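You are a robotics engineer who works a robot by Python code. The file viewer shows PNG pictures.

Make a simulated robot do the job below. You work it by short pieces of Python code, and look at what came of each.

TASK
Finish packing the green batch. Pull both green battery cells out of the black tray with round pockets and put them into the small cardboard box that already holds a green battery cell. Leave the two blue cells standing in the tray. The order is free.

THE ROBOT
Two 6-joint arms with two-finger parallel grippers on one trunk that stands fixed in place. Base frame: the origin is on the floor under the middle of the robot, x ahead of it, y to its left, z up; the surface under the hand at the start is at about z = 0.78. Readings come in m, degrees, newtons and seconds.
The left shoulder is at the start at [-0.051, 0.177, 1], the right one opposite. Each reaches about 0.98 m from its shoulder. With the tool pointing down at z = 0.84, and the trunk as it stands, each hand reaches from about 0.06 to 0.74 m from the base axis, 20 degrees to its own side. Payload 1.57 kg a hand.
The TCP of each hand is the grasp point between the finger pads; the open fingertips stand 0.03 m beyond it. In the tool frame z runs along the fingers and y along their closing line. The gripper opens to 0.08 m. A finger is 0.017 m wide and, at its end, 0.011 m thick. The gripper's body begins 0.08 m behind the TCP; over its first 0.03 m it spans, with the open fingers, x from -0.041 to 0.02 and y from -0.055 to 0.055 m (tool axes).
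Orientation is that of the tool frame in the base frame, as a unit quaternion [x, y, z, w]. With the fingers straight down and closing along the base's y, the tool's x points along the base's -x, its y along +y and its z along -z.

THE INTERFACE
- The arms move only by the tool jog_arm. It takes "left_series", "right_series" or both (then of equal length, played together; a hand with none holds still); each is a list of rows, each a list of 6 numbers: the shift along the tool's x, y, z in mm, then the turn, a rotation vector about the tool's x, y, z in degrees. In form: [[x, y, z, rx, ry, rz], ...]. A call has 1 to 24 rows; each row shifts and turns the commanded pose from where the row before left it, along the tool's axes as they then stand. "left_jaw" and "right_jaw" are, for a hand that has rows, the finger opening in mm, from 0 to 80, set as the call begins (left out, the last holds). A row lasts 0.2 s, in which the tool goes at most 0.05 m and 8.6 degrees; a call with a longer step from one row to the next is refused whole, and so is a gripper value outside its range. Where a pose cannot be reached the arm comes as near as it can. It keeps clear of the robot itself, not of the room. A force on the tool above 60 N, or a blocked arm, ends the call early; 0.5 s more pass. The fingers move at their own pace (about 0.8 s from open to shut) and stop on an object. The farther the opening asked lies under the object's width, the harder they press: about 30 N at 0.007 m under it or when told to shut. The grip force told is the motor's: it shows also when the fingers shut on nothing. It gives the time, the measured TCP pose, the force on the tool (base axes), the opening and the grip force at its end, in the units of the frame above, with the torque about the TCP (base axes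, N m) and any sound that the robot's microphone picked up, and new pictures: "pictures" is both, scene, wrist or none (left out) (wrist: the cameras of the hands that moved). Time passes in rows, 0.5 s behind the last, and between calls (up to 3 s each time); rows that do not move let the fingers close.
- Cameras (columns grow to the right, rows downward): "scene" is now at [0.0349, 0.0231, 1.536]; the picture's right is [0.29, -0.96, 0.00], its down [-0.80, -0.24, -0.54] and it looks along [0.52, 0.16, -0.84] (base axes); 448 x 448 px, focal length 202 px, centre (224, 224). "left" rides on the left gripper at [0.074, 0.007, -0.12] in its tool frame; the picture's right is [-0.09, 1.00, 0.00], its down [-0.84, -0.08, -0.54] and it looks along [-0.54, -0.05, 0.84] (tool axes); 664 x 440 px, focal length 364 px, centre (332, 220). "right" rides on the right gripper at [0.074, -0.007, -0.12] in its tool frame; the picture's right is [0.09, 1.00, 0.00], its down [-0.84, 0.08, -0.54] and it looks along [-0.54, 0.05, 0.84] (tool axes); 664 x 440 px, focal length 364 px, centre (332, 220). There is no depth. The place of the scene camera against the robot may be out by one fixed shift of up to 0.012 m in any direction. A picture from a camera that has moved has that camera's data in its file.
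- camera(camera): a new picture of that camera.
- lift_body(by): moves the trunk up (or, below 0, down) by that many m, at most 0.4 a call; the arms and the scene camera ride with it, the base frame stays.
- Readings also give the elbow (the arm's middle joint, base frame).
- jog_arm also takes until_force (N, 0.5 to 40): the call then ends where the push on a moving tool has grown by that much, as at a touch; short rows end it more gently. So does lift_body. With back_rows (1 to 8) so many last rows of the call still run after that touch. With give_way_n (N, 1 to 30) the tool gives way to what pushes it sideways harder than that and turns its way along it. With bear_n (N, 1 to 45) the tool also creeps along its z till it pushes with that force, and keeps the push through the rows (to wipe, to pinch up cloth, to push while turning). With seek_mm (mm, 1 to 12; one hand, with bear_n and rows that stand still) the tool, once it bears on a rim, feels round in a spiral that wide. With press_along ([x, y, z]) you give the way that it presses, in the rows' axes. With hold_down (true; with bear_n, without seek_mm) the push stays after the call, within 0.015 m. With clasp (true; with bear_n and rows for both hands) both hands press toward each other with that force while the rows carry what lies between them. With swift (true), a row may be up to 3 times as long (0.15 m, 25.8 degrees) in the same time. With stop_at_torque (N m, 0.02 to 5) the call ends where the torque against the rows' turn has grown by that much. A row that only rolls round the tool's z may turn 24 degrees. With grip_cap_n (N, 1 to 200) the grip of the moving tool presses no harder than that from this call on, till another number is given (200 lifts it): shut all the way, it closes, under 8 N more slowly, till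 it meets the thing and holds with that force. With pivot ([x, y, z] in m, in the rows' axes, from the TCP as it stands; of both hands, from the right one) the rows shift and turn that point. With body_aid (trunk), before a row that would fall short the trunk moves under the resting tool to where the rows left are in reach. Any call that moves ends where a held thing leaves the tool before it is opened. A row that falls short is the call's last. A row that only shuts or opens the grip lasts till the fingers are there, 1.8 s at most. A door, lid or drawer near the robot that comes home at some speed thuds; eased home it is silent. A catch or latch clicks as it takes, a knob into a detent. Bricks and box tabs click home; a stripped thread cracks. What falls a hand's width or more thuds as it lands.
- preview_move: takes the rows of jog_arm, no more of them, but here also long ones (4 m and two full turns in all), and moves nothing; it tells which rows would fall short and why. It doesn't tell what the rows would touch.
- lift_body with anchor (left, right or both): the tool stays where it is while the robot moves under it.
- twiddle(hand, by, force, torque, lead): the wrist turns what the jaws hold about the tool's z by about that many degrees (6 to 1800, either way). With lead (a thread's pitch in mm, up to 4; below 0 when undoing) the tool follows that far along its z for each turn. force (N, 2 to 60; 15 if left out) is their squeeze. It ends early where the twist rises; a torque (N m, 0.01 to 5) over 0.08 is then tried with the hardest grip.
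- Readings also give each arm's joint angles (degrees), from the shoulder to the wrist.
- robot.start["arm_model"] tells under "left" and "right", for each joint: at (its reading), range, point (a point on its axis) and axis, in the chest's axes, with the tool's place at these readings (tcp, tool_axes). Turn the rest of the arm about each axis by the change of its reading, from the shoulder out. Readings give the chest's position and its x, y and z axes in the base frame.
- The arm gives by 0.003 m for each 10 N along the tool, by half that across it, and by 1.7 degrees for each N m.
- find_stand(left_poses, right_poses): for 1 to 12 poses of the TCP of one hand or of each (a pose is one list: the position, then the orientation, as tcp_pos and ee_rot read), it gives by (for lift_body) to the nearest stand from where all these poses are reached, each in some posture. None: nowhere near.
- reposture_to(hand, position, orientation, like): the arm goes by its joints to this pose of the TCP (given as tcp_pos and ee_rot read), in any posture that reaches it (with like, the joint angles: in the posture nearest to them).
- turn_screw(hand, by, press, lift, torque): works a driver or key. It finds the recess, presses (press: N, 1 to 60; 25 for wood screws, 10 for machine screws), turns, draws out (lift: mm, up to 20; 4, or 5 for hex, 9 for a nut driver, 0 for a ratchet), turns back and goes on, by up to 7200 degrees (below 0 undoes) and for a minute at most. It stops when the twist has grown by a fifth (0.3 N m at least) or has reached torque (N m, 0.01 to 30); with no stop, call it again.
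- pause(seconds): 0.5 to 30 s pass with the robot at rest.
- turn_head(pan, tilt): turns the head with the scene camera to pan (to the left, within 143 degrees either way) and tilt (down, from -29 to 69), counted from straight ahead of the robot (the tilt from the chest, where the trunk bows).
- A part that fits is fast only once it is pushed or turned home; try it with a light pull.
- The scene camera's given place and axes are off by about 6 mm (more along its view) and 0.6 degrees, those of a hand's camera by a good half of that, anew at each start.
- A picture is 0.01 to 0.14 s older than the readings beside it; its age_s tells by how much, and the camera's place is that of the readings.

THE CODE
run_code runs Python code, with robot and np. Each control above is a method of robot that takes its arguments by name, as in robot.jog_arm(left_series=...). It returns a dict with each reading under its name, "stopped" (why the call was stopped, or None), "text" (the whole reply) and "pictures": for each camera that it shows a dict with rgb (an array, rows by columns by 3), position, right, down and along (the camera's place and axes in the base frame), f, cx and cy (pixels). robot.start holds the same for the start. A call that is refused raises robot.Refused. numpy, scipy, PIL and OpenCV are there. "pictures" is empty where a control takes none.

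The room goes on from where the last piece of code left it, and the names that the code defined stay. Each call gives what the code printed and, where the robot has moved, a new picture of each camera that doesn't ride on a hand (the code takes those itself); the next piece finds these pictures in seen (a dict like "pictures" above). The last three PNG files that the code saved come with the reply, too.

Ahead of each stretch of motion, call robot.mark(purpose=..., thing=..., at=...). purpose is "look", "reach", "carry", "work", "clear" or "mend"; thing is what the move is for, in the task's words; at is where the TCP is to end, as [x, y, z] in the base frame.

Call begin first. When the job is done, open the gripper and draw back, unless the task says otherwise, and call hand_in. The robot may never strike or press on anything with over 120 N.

Request:
begin()

```text
The code runs in /workdir/runs/start0.
time_s: 0.0
left_tcp_pos: [0.4164, 0.1896, 1.1698]
left_ee_rot: [0.0, 1.0, 0.0, 0.0]
left_force: [-0.1, -0.4, 0.0]
left_wrist_torque: [0.02, -0.01, -0.01]
left_width: 0.0799
left_gripper_force: 0.0
left_joint angles: [1.7, 2.1, 0.0, 70.2, 0.2, 82.2, -1.7]
left_elbow: [0.0061, 0.1773, 1.3388]
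right_tcp_pos: [0.4269, -0.1543, 1.1415]
right_ee_rot: [0.001, 1.0, 0.0, -0.001]
right_force: [-0.1, 0.5, -0.7]
right_wrist_torque: [-0.01, -0.01, 0.0]
right_width: 0.0801
right_gripper_force: 0.2
right_joint angles: [-3.1, 3.1, 0.0, 75.4, -0.4, 82.2, 3.1]
right_elbow: [0.0132, -0.1763, 1.3374]
trunk travel left (down, up): [-0.281, 0.046]
chest position: [-0.0809, 0.0008, 1.0028]
chest axes: [[0.9907, -0.0002, -0.1358], [0.0002, 1.0, 0.0], [0.1358, 0.0, 0.9907]]
head pan, tilt: [16.8, 57.1]
at 0 s; pictures: scene
```

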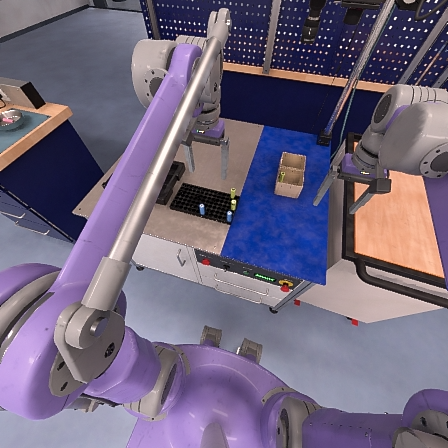

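```python
from PIL import Image
import json
print({k:v for k,v in robot.start.items() if k not in('pictures','text')})
def save(p,name,scale=1,crop=None):
    im=Image.fromarray(np.asarray(p['rgb']).astype(np.uint8))
    if crop: im=im.crop(crop)
    if scale!=1: im=im.resize((int(im.width*scale),int(im.height*scale)),Image.LANCZOS)
    im.save(name)
P={}
for c in ['scene','left','right']:
    r=robot.camera(camera=c)
    P[c]=r['pictures'][c]
    print(c,{k:v for k,v in P[c].items() if k!='rgb'})
save(P['scene'],'s.png',5,(150,120,340,270))
save(P['left'],'l.png',2)
save(P['right'],'r.png',2)
```

```text
{'stopped': None, 'time_s': 0.0, 'left_tcp_pos': [0.4164, 0.1896, 1.1698], 'left_ee_rot': [0.0, 1.0, 0.0, 0.0], 'left_force': [-0.1, -0.4, 0.0], 'left_wrist_torque': [0.02, -0.01, -0.01], 'left_width': 0.0799, 'left_gripper_force': 0.0, 'left_joint angles': [1.7, 2.1, 0.0, 70.2, 0.2, 82.2, -1.7], 'left_elbow': [0.0061, 0.1773, 1.3388], 'right_tcp_pos': [0.4269, -0.1543, 1.1415], 'right_ee_rot': [0.001, 1.0, 0.0, -0.001], 'right_force': [-0.1, 0.5, -0.7], 'right_wrist_torque': [-0.01, -0.01, 0.0], 'right_width': 0.0801, 'right_gripper_force': 0.2, 'right_joint angles': [-3.1, 3.1, 0.0, 75.4, -0.4, 82.2, 3.1], 'right_elbow': [0.0132, -0.1763, 1.3374], 'trunk travel left (down, up)': [-0.281, 0.046], 'chest position': [-0.0809, 0.0008, 1.0028], 'chest axes': [[0.9907, -0.0002, -0.1358], [0.0002, 1.0, 0.0], [0.1358, 0.0, 0.9907]], 'head pan, tilt': [16.8, 57.1], 'arm_model': {'left': {'at': [1.71, 2.06, 0.0, 70.19, 0.23, 82.2, -1.74], 'range': [[-129.0, 129.0], [-52.0, 84.0], [0.0, 0.0], [28.0, 167.0], [-164.0, 164.0], [-115.0, 115.0], [-172.0, 172.0]], 'point': [[0.03, 0.1766, -0.1619], [0.03, 0.1766, 0.0], [0.0337, 0.1767, 0.1029], [0.0423, 0.1769, 0.343], [0.3402, 0.1858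, 0.4503], [0.4402, 0.1888, 0.4503], [0.449, 0.1888, 0.3859]], 'axis': [[0.0, 0.0, 1.0], [0.0, 0.0, 0.0], [0.0, 0.0, 0.0], [0.0, 0.0, 0.0], [-0.9996, -0.0299, 0.0], [-0.0299, 0.9995, -0.004], [-0.1358, 0.0, 0.9907]], 'slides': [False, False, False, False, False, False, False], 'tcp': [0.4701, 0.1888, 0.2324], 'tool_axes': [[-0.9907, 0.0002, -0.1358], [0.0002, 1.0, 0.0001], [0.1358, 0.0, -0.9907]]}, 'right': {'at': [-3.11, 3.13, 0.0, 75.35, -0.43, 82.18, 3.15], 'range': [[-129.0, 129.0], [-52.0, 84.0], [0.0, 0.0], [28.0, 167.0], [-164.0, 164.0], [-115.0, 115.0], [-172.0, 172.0]], 'point': [[0.03, -0.1766, -0.1619], [0.03, -0.1766, 0.0], [0.0356, -0.1763, 0.1028], [0.0487, -0.1755, 0.3427], [0.3547, -0.1589, 0.4228], [0.4546, -0.1535, 0.4228], [0.4634, -0.1535, 0.3584]], 'axis': [[0.0, 0.0, -1.0], [0.0, 0.0, 0.0], [0.0, 0.0, 0.0], [0.0, 0.0, 0.0], [0.9985, 0.0543, 0.0], [-0.0543, 0.9985, -0.0074], [0.1363, 0.0, -0.9907]], 'slides': [False, False, False, False, False, False, False], 'tcp': [0.4846, -0.1535, 0.2049], 'tool_axes': [[-0.9907, 0.0002, -0.1363], [0.0002, 1.0, 0.0], [0.1363, 0.0, -0.9907]]}}}
scene {'position': array([0.0349, 0.0231, 1.536 ]), 'right': array([ 0.289 , -0.9573,  0.    ]), 'down': array([-0.8035, -0.2426, -0.5436]), 'along': array([ 0.5204,  0.1571, -0.8394]), 'f': 202.1, 'cx': 224.0, 'cy': 224.0, 'age_s': 0.032}
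left {'position': array([0.3421, 0.1959, 1.2899]), 'right': array([9.260e-02, 9.957e-01, 1.000e-04]), 'down': array([ 0.837 , -0.0779,  0.5417]), 'along': array([ 0.5394, -0.05  , -0.8406]), 'f': 363.7, 'cx': 332.0, 'cy': 220.0, 'age_s': 0.037}
right {'position': array([ 0.3528, -0.1608,  1.2606]), 'right': array([-0.0926,  0.9957,  0.0017]), 'down': array([0.8362, 0.0769, 0.5431]), 'along': array([ 0.5406,  0.0516, -0.8397]), 'f': 363.7, 'cx': 332.0, 'cy': 220.0, 'age_s': 0.052}
at 0 s; pictures: s.png, l.png, r.png
```

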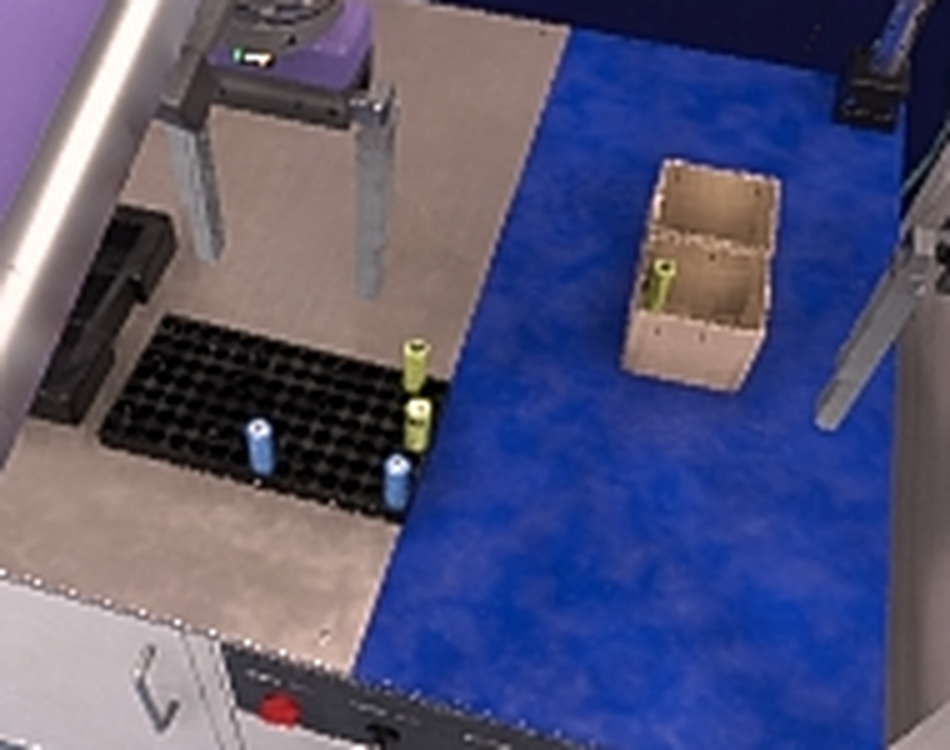

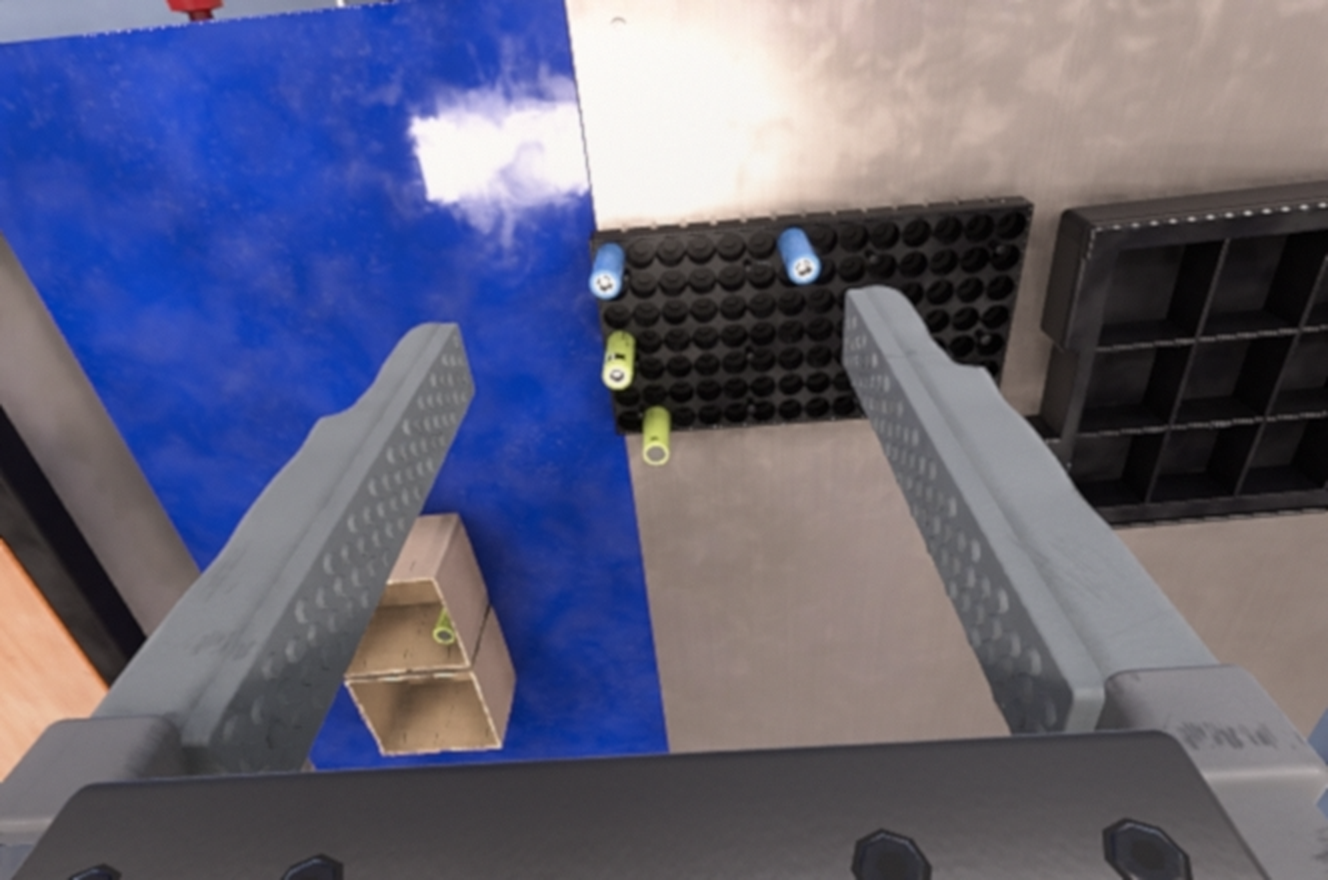

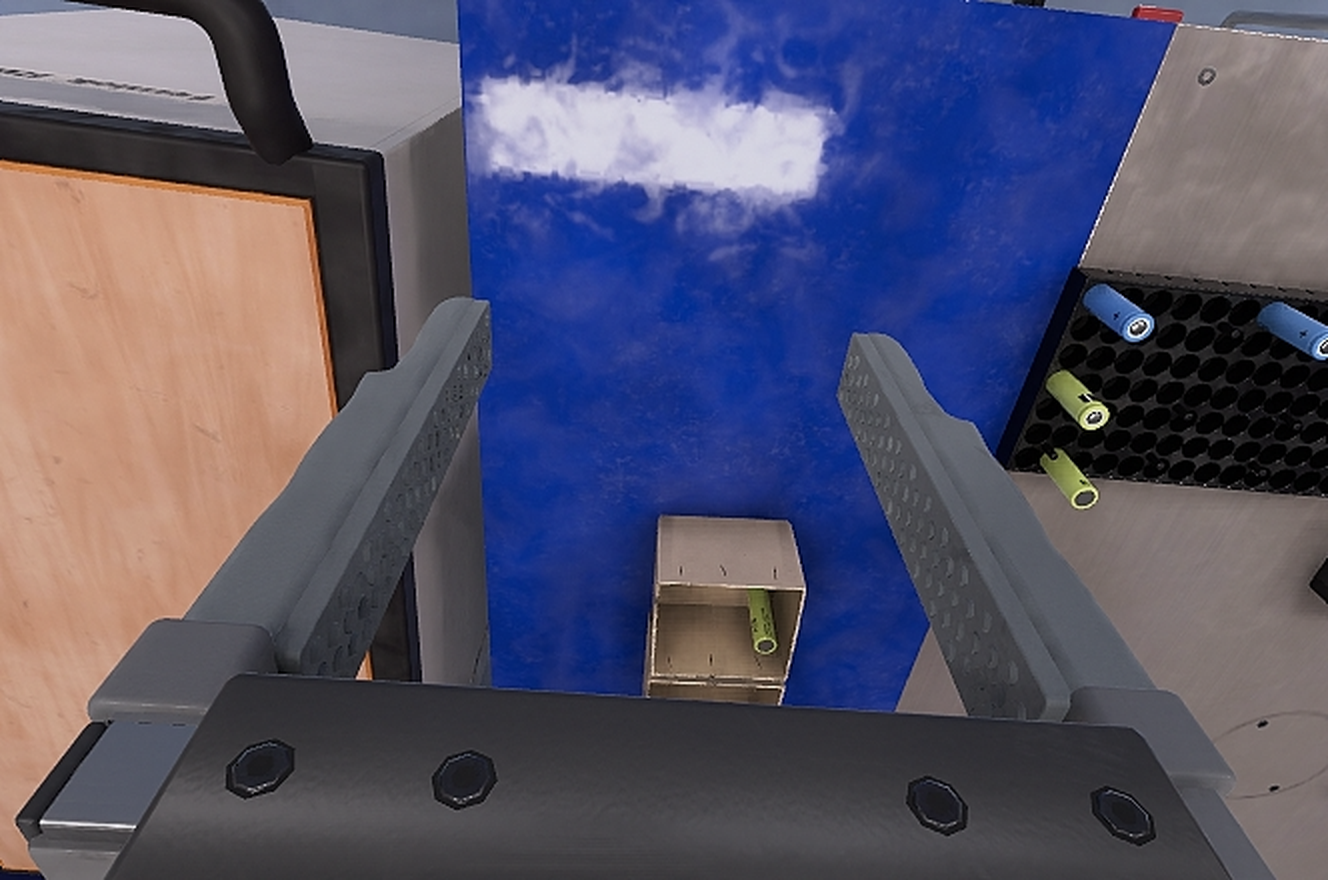

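```python
save(P['left'],'l.png',8,(280,100,430,245))
save(P['right'],'r.png',8,(490,120,664,270))
a=Image.fromarray(P['left']['rgb']).crop((160,245,280,385)).resize((840,980),Image.LANCZOS)
b=Image.fromarray(P['right']['rgb']).crop((305,245,425,385)).resize((840,980),Image.LANCZOS)
im=Image.new('RGB',(1680,980)); im.paste(a,(0,0)); im.paste(b,(840,0)); im.save('b.png')
```

```text
at 0 s; pictures: l.png, r.png, b.png
```

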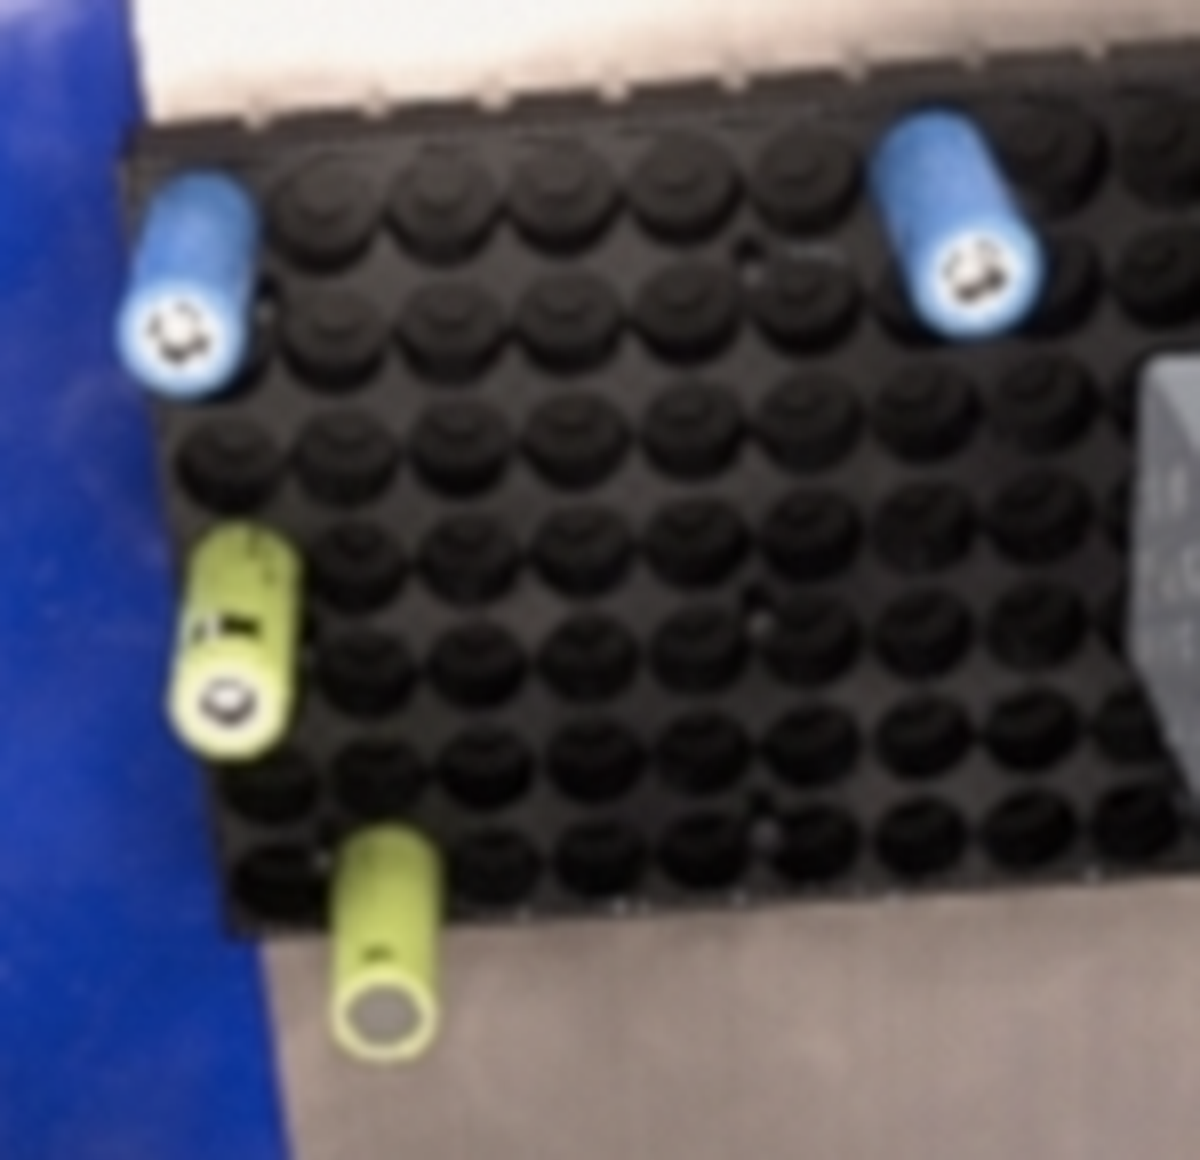

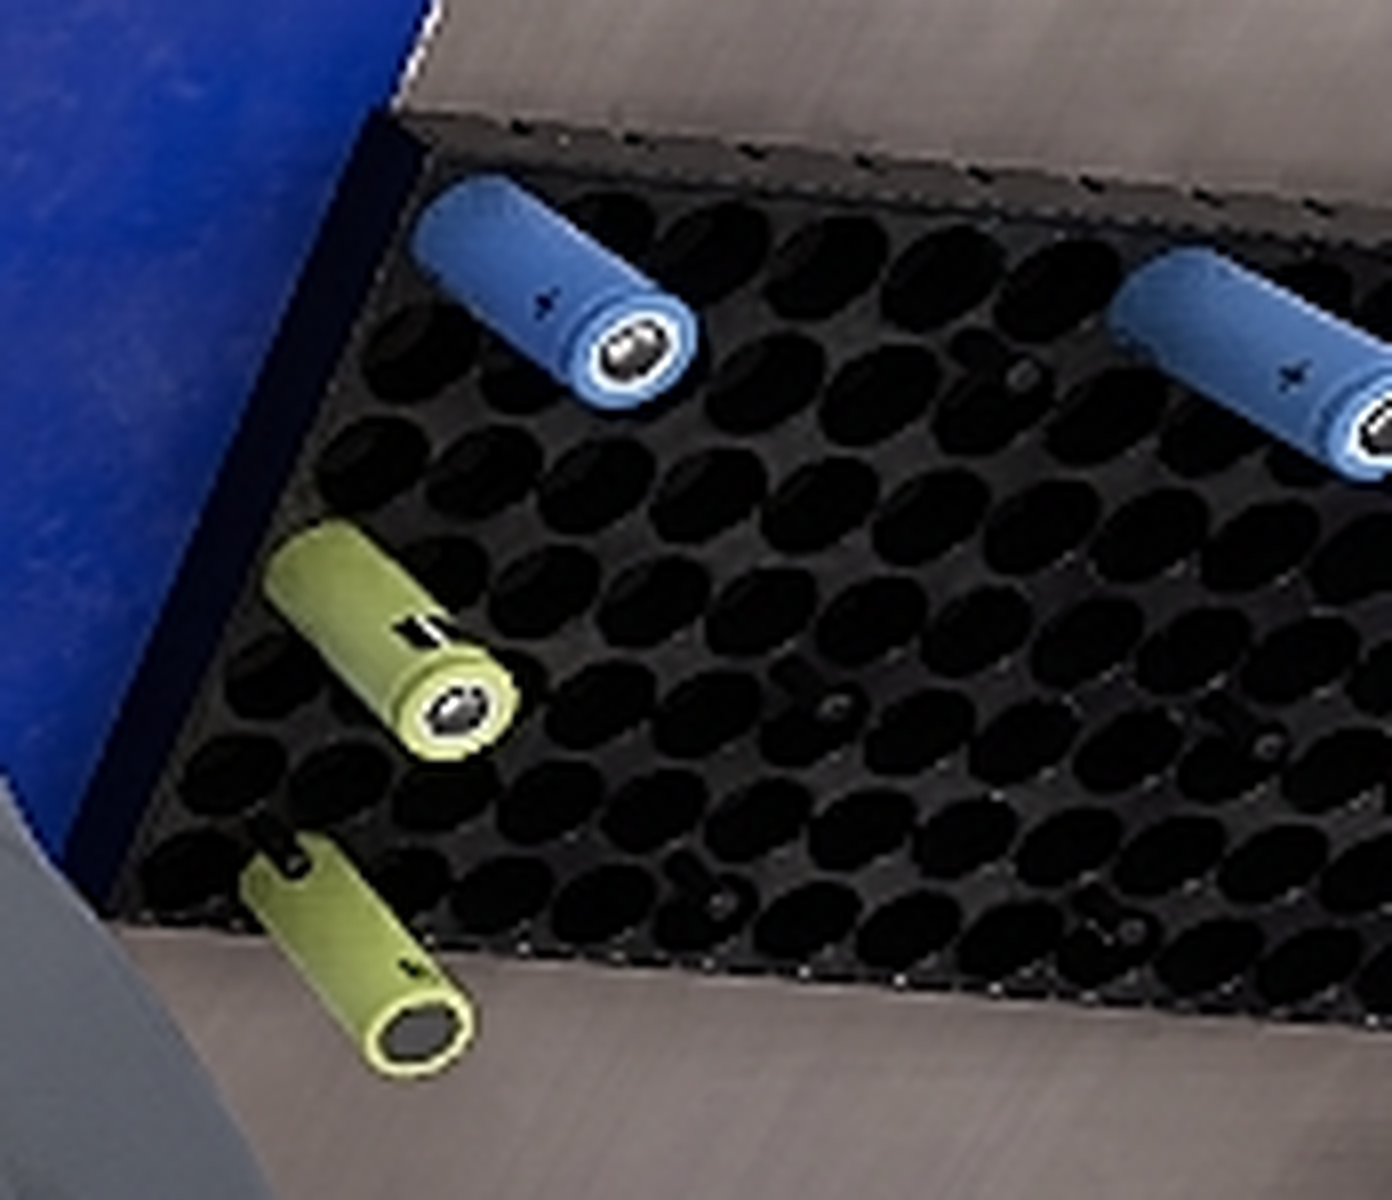

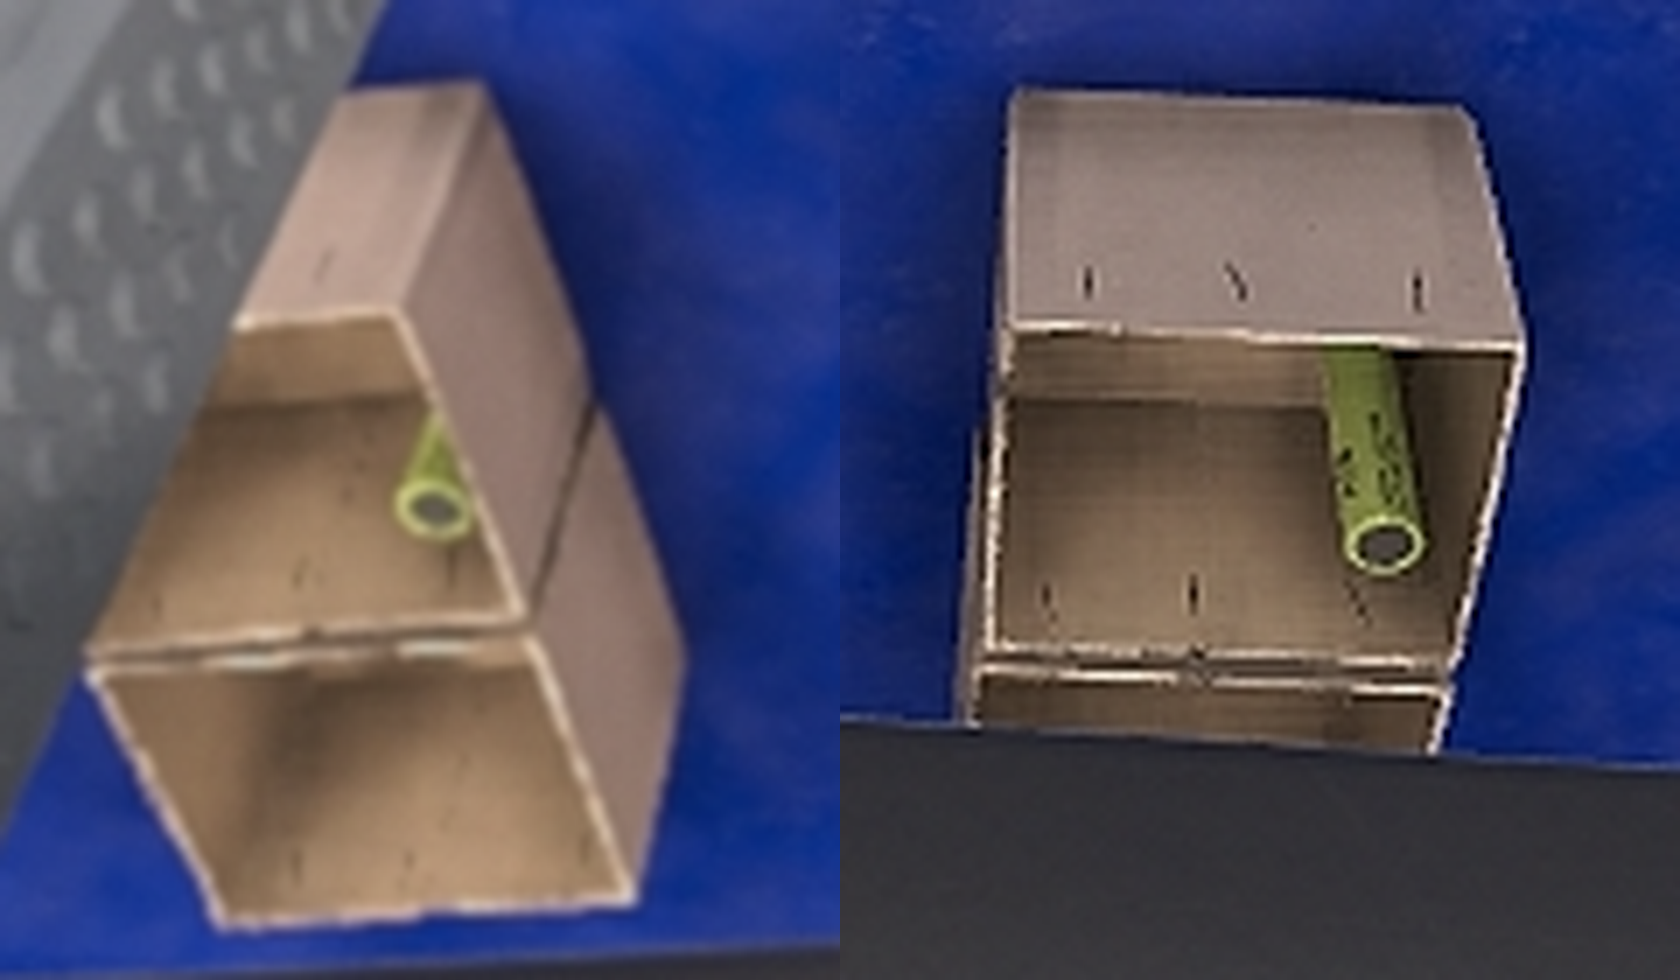

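```python
def ray(p,u,v):
    d=np.array(p['along'])+np.array(p['right'])*(u-p['cx'])/p['f']+np.array(p['down'])*(v-p['cy'])/p['f']
    return np.array(p['position']),d/np.linalg.norm(d)
def tri(obs):
    A=np.zeros((3,3));b=np.zeros(3)
    rs=[ray(*o) for o in obs]
    for o,d in rs:
        M=np.eye(3)-np.outer(d,d);A+=M;b+=M@o
    x=np.linalg.solve(A,b)
    return x,[np.linalg.norm(np.cross(x-o,d)) for o,d in rs]
def proj(p,x):
    d=np.array(x)-p['position'];z=d@p['along']
    return np.array([p['cx']+p['f']*(d@p['right'])/z,p['cy']+p['f']*(d@p['down'])/z])
def onz(p,u,v,z):
    o,d=ray(p,u,v);return o+d*(z-o[2])/d[2]
np.set_printoptions(precision=4,suppress=True)
L=lambda u,v:(P['left'],280+u/8,100+v/8)
R=lambda u,v:(P['right'],490+u/8,120+v/8)
S=lambda u,v:(P['scene'],150+u/5,120+v/5)
LB=lambda u,v:(P['left'],160+u/7,245+v/7)
RB=lambda u,v:(P['right'],305+(u-840)/7,245+v/7)
pts={'g1':[L(229,706),R(458,710),S(419,404)],
'g2':[L(385,1015),R(420,1030),S(417,346)],
'b1':[L(181,337),R(634,351),S(398,463)],
'b2':[L(975,275),R(1395,425),S(259,427)],
'g1base':[L(245,572),R(318,568)],
'hole02':[L(229,463),R(372,463)],
'post':[L(760,625),R(835,707)],
'post2':[L(765,828),R(720,903)],
'post3':[L(320,858),R(293,860)],
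'traycorner':[L(228,938),R(108,922)],
'boxcell':[LB(435,508),RB(1385,543),S(665,265)],
'box_nl':[LB(398,312),RB(1520,347),S(632,311)],
'box_fl':[LB(522,612),RB(1452,668),S(647,236)],
'box_fr':[LB(92,655),RB(990,648),S(772,255)],
'box_nl_bot':[LB(480,82),RB(1468,108),S(622,371)],
'screw':[(P['left'],309,10.5),(P['right'],603.2,38),S(324,636)]}
for k,o in pts.items():
    x,e=tri(o[:2]);print(k,x,np.array(e), tri(o)[0] if len(o)>2 else '', np.array(tri(o)[1]))
```

```text
g1 [0.5703 0.143  0.8529] [0.0015 0.0015] [0.5709 0.1422 0.8597] [0.0053 0.0033 0.0074]
g2 [0.6346 0.1632 0.8534] [0.001 0.001] [0.635  0.1621 0.8593] [0.0048 0.0032 0.0073]
b1 [0.5058 0.1437 0.8523] [0.0022 0.0022] [0.5066 0.1426 0.8595] [0.0058 0.003  0.0067]
b2 [0.5079 0.2685 0.8502] [0.0021 0.0021] [0.5084 0.2652 0.859 ] [0.006  0.0036 0.0074]
g1base [0.5702 0.1434 0.8025] [0.0023 0.0023]  [0.0023 0.0023]
hole02 [0.5481 0.1434 0.8045] [0.0026 0.0026]  [0.0026 0.0026]
post [0.5821 0.2361 0.8171] [0.0021 0.0021]  [0.0021 0.0021]
post2 [0.6252 0.2359 0.8163] [0.0022 0.0022]  [0.0022 0.0022]
post3 [0.6224 0.1518 0.8183] [0.0018 0.0018]  [0.0018 0.0018]
traycorner [0.6465 0.1305 0.8061] [0.0021 0.0021]  [0.0021 0.0021]
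boxcell [ 0.8013 -0.0358  0.8568] [0.0005 0.0005] [ 0.8026 -0.0356  0.8599] [0.0037 0.0028 0.0064]
box_nl [ 0.7255 -0.0214  0.869 ] [0.0005 0.0005] [ 0.7259 -0.0188  0.8713] [0.003  0.0032 0.0059]
box_fl [ 0.8265 -0.0173  0.8697] [0.0011 0.0011] [ 0.8275 -0.0157  0.8715] [0.0034 0.002  0.005 ]
box_fr [ 0.8275 -0.125   0.8724] [0.0001 0.0001] [ 0.8295 -0.1261  0.8743] [0.003  0.0029 0.0059]
box_nl_bot [ 0.7235 -0.0212  0.7907] [0.0015 0.0015] [ 0.7236 -0.0212  0.7941] [0.0037 0.001  0.0044]
screw [0.3703 0.1658 0.7805] [0.0055 0.0055] [0.3724 0.1644 0.7895] [0.0082 0.0049 0.0056]
at 0 s; pictures: none, as the robot has not moved
```

```python
from scipy.spatial.transform import Rotation as Ro, Slerp
R0=Ro.from_quat([0,1,0,0])
def ori(tilt,yaw=0): # fingers lean forward by tilt, then yaw about base z
    return Ro.from_euler('z',yaw,degrees=True)*Ro.from_euler('y',-tilt,degrees=True)*R0
print(ori(20).as_matrix())
for hand in ['left','right']:
  for tilt in [0,10,20,30,35]:
    ya=(0,-15) if hand=='left' else (20,0)
    poses=[[0.570,0.143,0.855]+list(ori(tilt,ya[0]).as_quat()),[0.635,0.163,0.855]+list(ori(tilt,ya[0]).as_quat()),
       [0.765-0.015*np.sin(np.radians(tilt)),-0.08,0.97]+list(ori(tilt,ya[1]).as_quat()),[0.765-0.015*np.sin(np.radians(tilt)),-0.08,0.855]+list(ori(tilt,ya[1]).as_quat())]
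    try:
        r=robot.find_stand(**{hand+'_poses':[[float(v) for v in p] for p in poses]})
        print(hand,tilt,r['text'])
    except robot.Refused as e: print(hand,tilt,e)
```

```text
[[-0.9397  0.      0.342 ]
 [ 0.      1.      0.    ]
 [-0.342   0.     -0.9397]]
left 0 by: None
left 10 by: None
left 20 by: None
left 30 by: None
left 35 by: None
right 0 by: None
right 10 by: None
right 20 by: None
right 30 by: None
right 35 by: 0.0
at 0 s; pictures: scene
```

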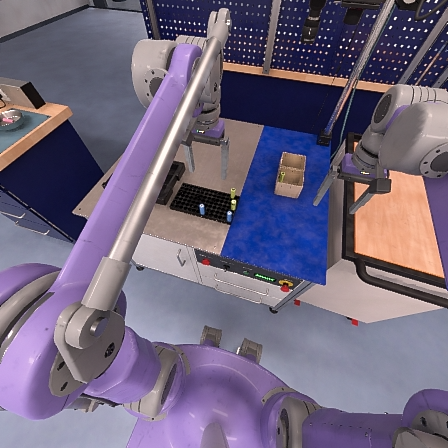

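```python
def fs(hand,pos,Rr):
    r=robot.find_stand(**{hand+'_poses':[[float(v) for v in list(pos)+list(Rr.as_quat())]]})
    return r.get('by')
for hand in ['left','right']:
  sh=np.array([-0.051,0.177 if hand=='left' else -0.177])
  for name,pos in [('g1',[0.57,0.143,0.85]),('g2',[0.635,0.163,0.85]),('g2up',[0.635,0.163,0.95]),('boxup',[0.755,-0.08,0.955]),('box',[0.755,-0.08,0.855])]:
    yaw=np.degrees(np.arctan2(pos[1]-sh[1],pos[0]-sh[0]))
    print(hand,name,round(yaw),[(t,fs(hand,pos,ori(t,yaw))) for t in [0,10,15,20,25,30,35,40,45,50,60]])
```

```text
left g1 -3 [(0, 0.0), (10, 0.0), (15, 0.0), (20, 0.0), (25, 0.0), (30, 0.0), (35, 0.0), (40, 0.0), (45, 0.0), (50, 0.0), (60, 0.0)]
left g2 -1 [(0, 0.0), (10, 0.0), (15, 0.0), (20, 0.0), (25, 0.0), (30, 0.0), (35, 0.0), (40, 0.0), (45, 0.0), (50, 0.0), (60, 0.0)]
left g2up -1 [(0, 0.0), (10, 0.0), (15, 0.0), (20, 0.0), (25, 0.0), (30, 0.0), (35, 0.0), (40, 0.0), (45, 0.0), (50, 0.0), (60, 0.0)]
left boxup -18 [(0, None), (10, None), (15, None), (20, None), (25, None), (30, None), (35, None), (40, 0.0), (45, 0.0), (50, 0.0), (60, 0.0)]
left box -18 [(0, None), (10, None), (15, None), (20, None), (25, None), (30, None), (35, 0.0), (40, 0.0), (45, 0.0), (50, 0.0), (60, 0.0)]
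right g1 27 [(0, 0.0), (10, 0.0), (15, 0.0), (20, 0.0), (25, 0.0), (30, 0.0), (35, 0.0), (40, 0.0), (45, 0.0), (50, 0.0), (60, 0.0)]
right g2 26 [(0, None), (10, None), (15, 0.0), (20, 0.0), (25, 0.0), (30, 0.0), (35, 0.0), (40, 0.0), (45, 0.0), (50, 0.0), (60, 0.0)]
right g2up 26 [(0, None), (10, None), (15, None), (20, 0.0), (25, 0.0), (30, 0.0), (35, 0.0), (40, 0.0), (45, 0.0), (50, 0.0), (60, 0.0)]
right boxup 7 [(0, None), (10, None), (15, None), (20, None), (25, None), (30, 0.0), (35, 0.0), (40, 0.0), (45, 0.0), (50, 0.0), (60, 0.0)]
right box 7 [(0, None), (10, None), (15, None), (20, None), (25, 0.0), (30, 0.0), (35, 0.0), (40, 0.0), (45, 0.0), (50, 0.0), (60, 0.0)]
at 0 s; pictures: scene
```

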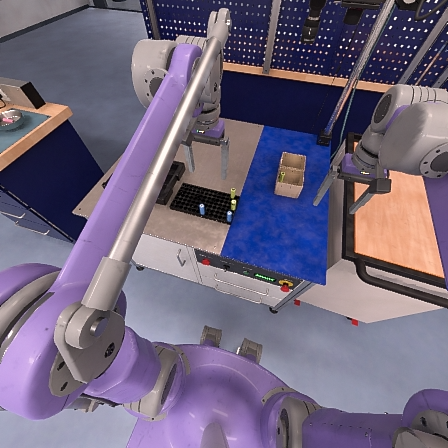

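```python
st=robot.start
tp=np.array(st['right_tcp_pos']);tR=Ro.from_quat(st['right_ee_rot'])
def toolplane(p,u,v,y):
    o,d=ray(p,u,v);o=tR.inv().apply(o-tp);d=tR.inv().apply(d)
    return o+d*(y-o[1])/d[1]
save(P['right'],'r.png',5,(400,150,640,380))
for uv in [(854,336),(837,397),(977,716),(1062,712),(1045,720),(945,500),(900,540)]:
    print(uv,toolplane(P['right'],uv[0]/2,uv[1]/2,0.04))
for x in [0.76,0.77,0.78,0.79,0.80]:
    print(x,[(t,fs('right',[x,-0.083,0.955],ori(t,4))) for t in [30,33,35,38,40,43,45,48]])
```

```text
(854, 336) [0.0127 0.04   0.0228]
(837, 397) [-0.0027  0.04    0.0236]
(977, 716) [-0.0004  0.04   -0.0613]
(1062, 712) [ 0.0146  0.04   -0.0718]
(1045, 720) [ 0.0115  0.04   -0.0705]
(945, 500) [ 0.0139  0.04   -0.0356]
(900, 540) [-0.0013  0.04   -0.0268]
0.76 [(30, None), (33, 0.0), (35, 0.0), (38, 0.0), (40, 0.0), (43, 0.0), (45, 0.0), (48, 0.0)]
0.77 [(30, None), (33, 0.0), (35, 0.0), (38, 0.0), (40, 0.0), (43, 0.0), (45, 0.0), (48, 0.0)]
0.78 [(30, None), (33, None), (35, None), (38, 0.0), (40, 0.0), (43, 0.0), (45, 0.0), (48, 0.0)]
0.79 [(30, None), (33, None), (35, None), (38, None), (40, 0.0), (43, 0.0), (45, 0.0), (48, 0.0)]
0.8 [(30, None), (33, None), (35, None), (38, None), (40, None), (43, 0.0), (45, 0.0), (48, 0.0)]
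at 0 s; pictures: scene, r.png
```

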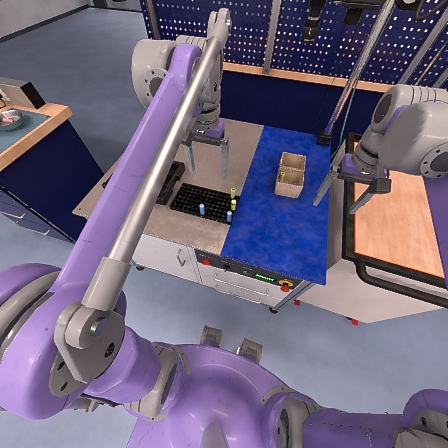

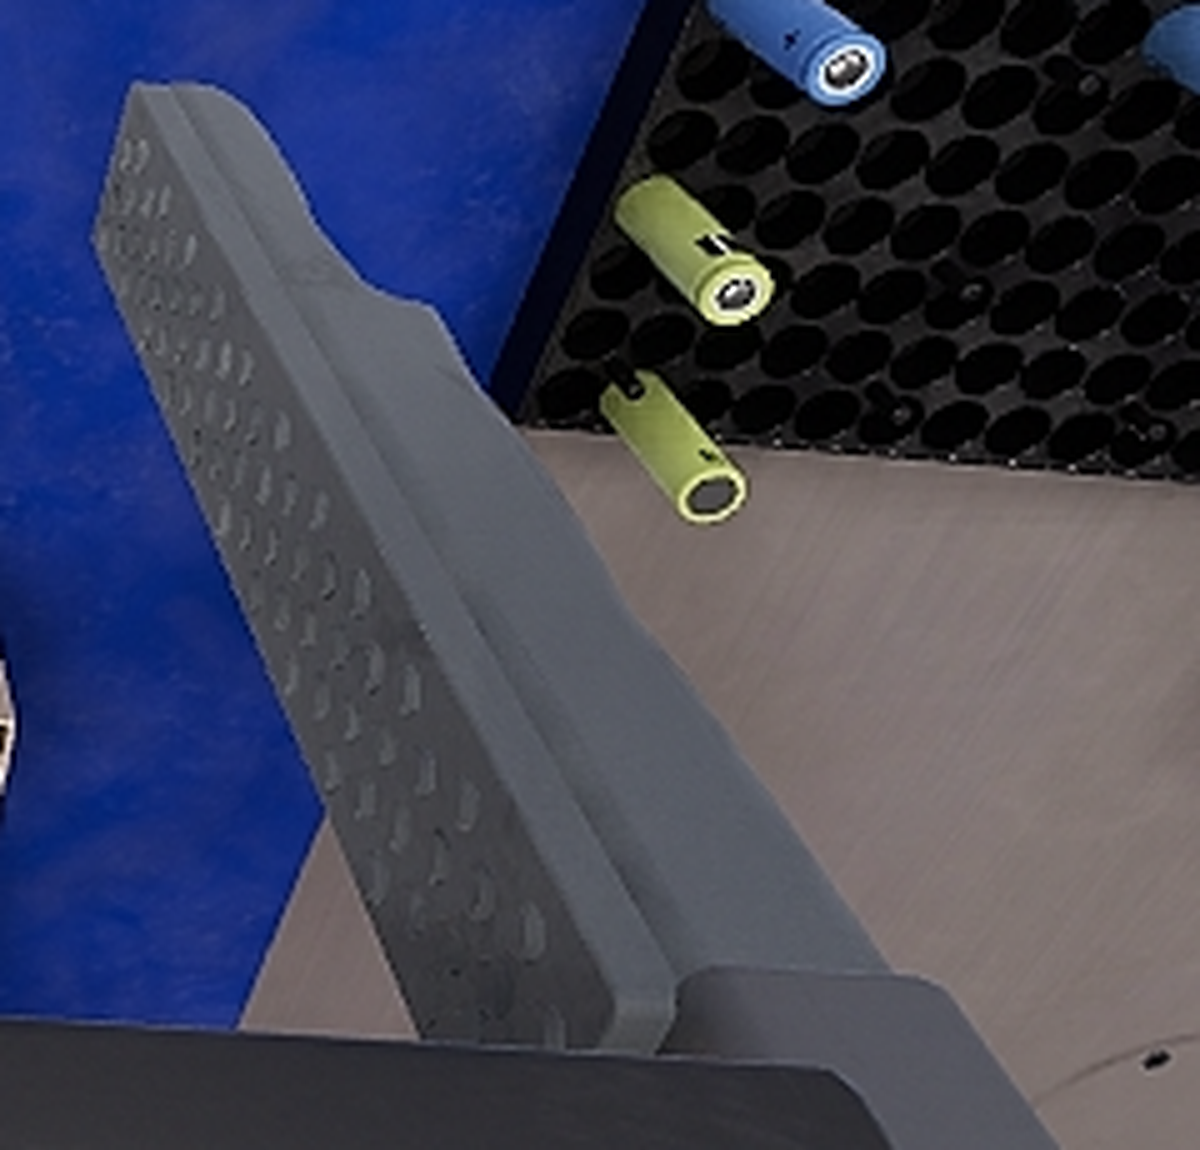

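```python
from scipy.interpolate import CubicSpline
cur={'p':tp.copy(),'R':tR}
def upd(r):
    cur['p']=np.array(r['right_tcp_pos']);cur['R']=Ro.from_quat(r['right_ee_rot']);cur['r']=r
def show(r):
    print({k:r[k] for k in r if k.startswith('right_') or k in('stopped','time_s','sound','chest position')})
def rows_from(poses,p0=None,Rr=None):
    p=cur['p'] if p0 is None else p0; Rr=cur['R'] if Rr is None else Rr
    rows=[]
    for q,Q in poses:
        rows.append([float(v) for v in list(Rr.inv().apply(q-p)*1000)+list((Rr.inv()*Q).as_rotvec(degrees=True))])
        p,Rr=q,Q
    return rows
def bez(ctrl,Ra,Rb,n,rot_span=(0,1),ease=True):
    from math import comb
    ctrl=np.array(ctrl,float);k=len(ctrl)-1
    u=np.linspace(0,1,400)
    B=sum(np.outer(comb(k,i)*u**i*(1-u)**(k-i),ctrl[i]) for i in range(k+1))
    s=np.r_[0,np.cumsum(np.linalg.norm(np.diff(B,axis=0),axis=1))];s/=s[-1]
    t=np.arange(1,n+1)/n
    if ease: t=0.25*t+0.75*(3*t*t-2*t**3)
    sl=Slerp([0,1],Ro.concatenate([Ra,Rb]))
    return [(np.array([np.interp(x,s,B[:,j]) for j in range(3)]),sl(float(np.clip((x-rot_span[0])/(rot_span[1]-rot_span[0]),0,1)))) for x in t]
g1=np.array([0.5703,0.143,0.853]);g2=np.array([0.6346,0.163,0.853])
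Rg1=ori(43,25);z1=Rg1.apply([0,0,1])
grasp1=g1-[0,0,0.015]-0.019*z1
pre1=grasp1-0.05*z1
path=bez([cur['p'],pre1-0.12*z1+[0,-0.03,0],pre1],cur['R'],Rg1,15,(0,0.9))
rows=rows_from(path)
print(grasp1,pre1,np.max(np.linalg.norm(np.array(rows)[:,:3],axis=1)),np.max(np.linalg.norm(np.array(rows)[:,3:],axis=1)))
Rb1=ori(43,3)
extra=[(grasp1,Rg1),(grasp1+[0,0,0.04],Rg1),(grasp1+[0.02,-0.04,0.1],ori(43,20)),(np.array([0.72,-0.08,0.96]),Rb1),(np.array([0.775,-0.084,0.95]),Rb1),(np.array([0.792,-0.084,0.91]),Rb1),(np.array([0.792,-0.084,0.85]),Rb1)]
print(robot.preview_move(right_series=rows_from(path+extra))['text'])
```

```text
[0.5586 0.1375 0.8519] [0.5277 0.1231 0.8885] 35.99374756450937 5.045023073863398
every row is in reach
at 0 s; pictures: scene
```

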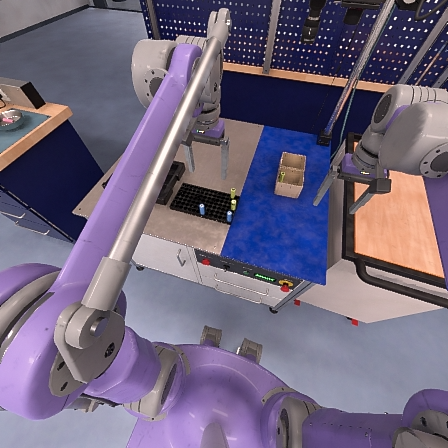

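```python
robot.mark(purpose='reach',thing='green battery cell',at=[float(v) for v in grasp1])
r=robot.jog_arm(right_series=rows,right_jaw=40,pictures='wrist');upd(r);show(r)
P1={'right':r['pictures']['right'],'left':robot.camera(camera='left')['pictures']['left']}
save(P1['right'],'r.png',2);save(P1['left'],'l.png',2)
print(proj(P1['right'],g1)*2,proj(P1['right'],g2)*2)
```

```text
{'stopped': None, 'time_s': 3.4, 'right_tcp_pos': [0.5277, 0.1236, 0.8882], 'right_ee_rot': [-0.203, 0.907, 0.079, 0.36], 'right_force': [-0.3, -0.5, 0.5], 'right_wrist_torque': [-0.02, -0.02, 0.04], 'right_width': 0.04, 'right_gripper_force': 0.0, 'right_joint angles': [-28.8, 25.6, 0.0, 129.6, -8.3, 40.0, 6.2], 'right_elbow': [0.1183, -0.1087, 1.2881], 'chest position': [-0.0808, 0.0009, 1.0028]}
[658.0064 345.0033] [621.5538 411.1661]
at 3 s; pictures: scene, r.png, l.png
```

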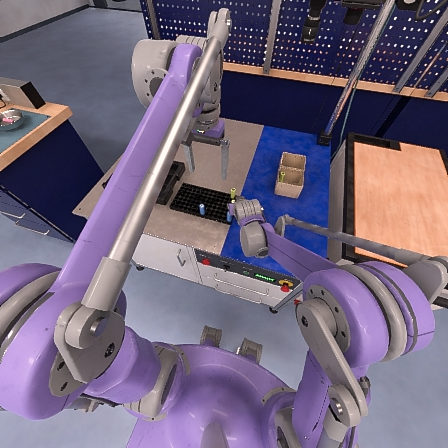

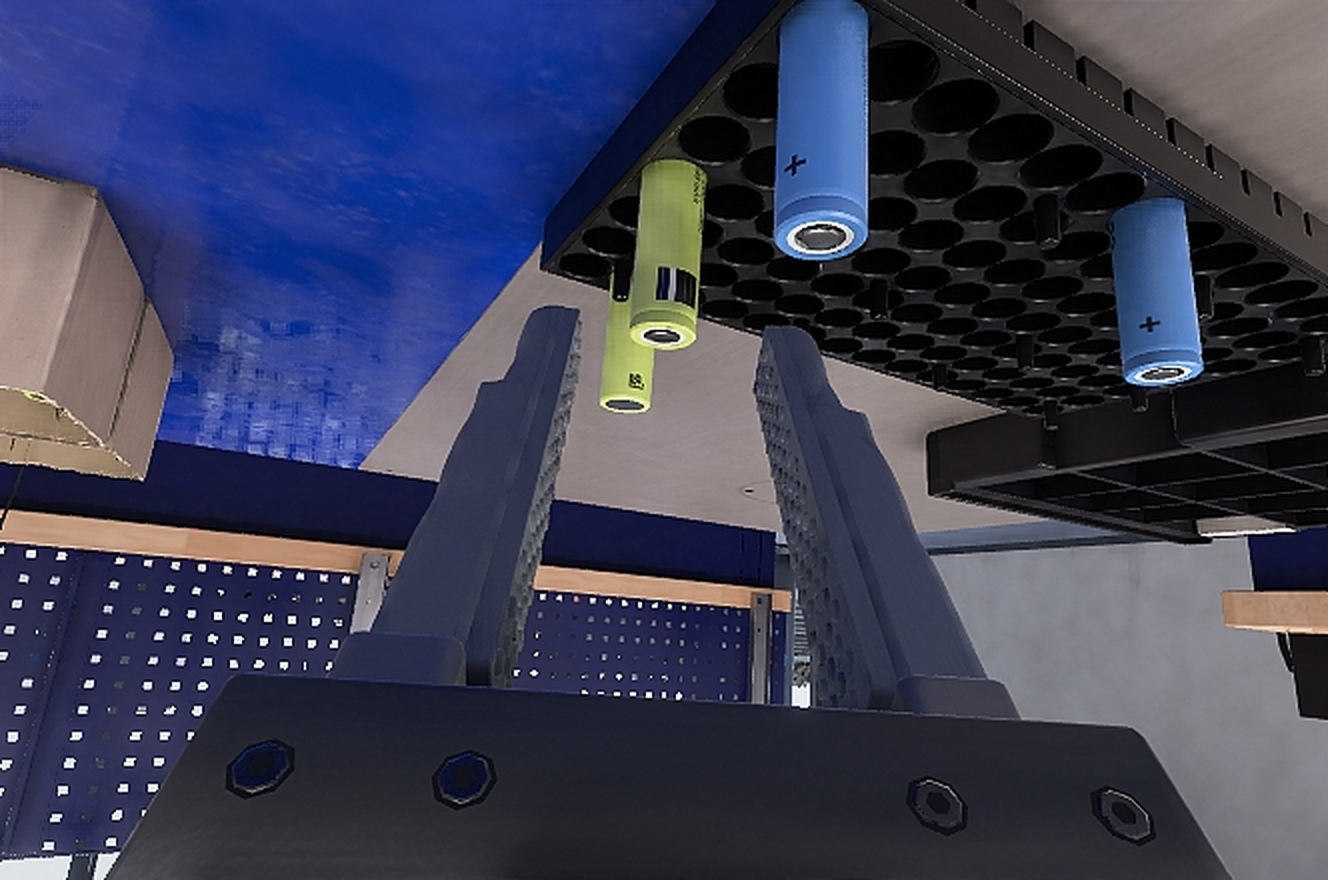

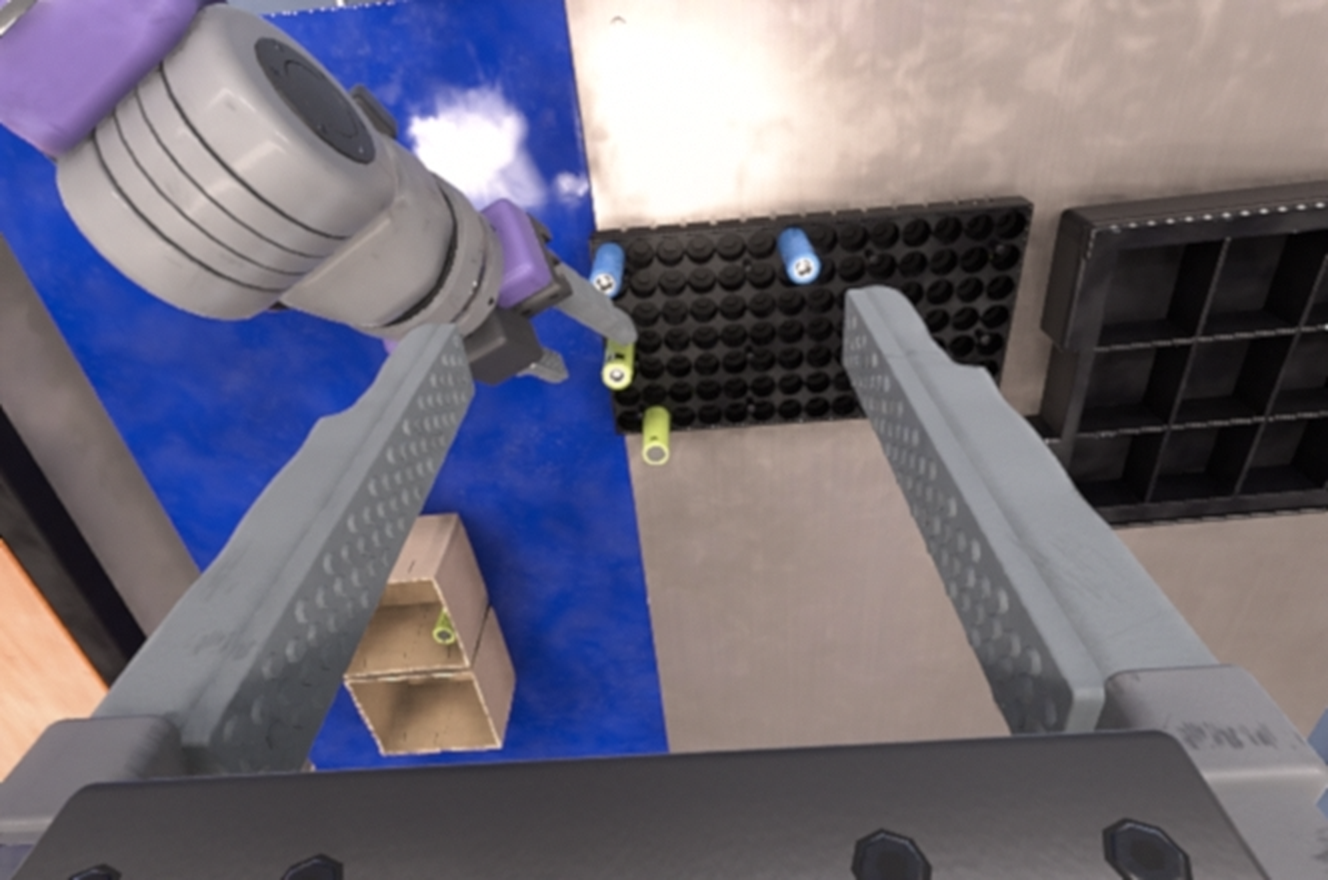

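```python
pose1=(cur['p'].copy(),cur['R'])
save(P1['right'],'r.png',7,(240,60,450,220));save(P1['left'],'l.png',12,(250,130,350,240))
```

```text
at 3 s; pictures: r.png, l.png
```

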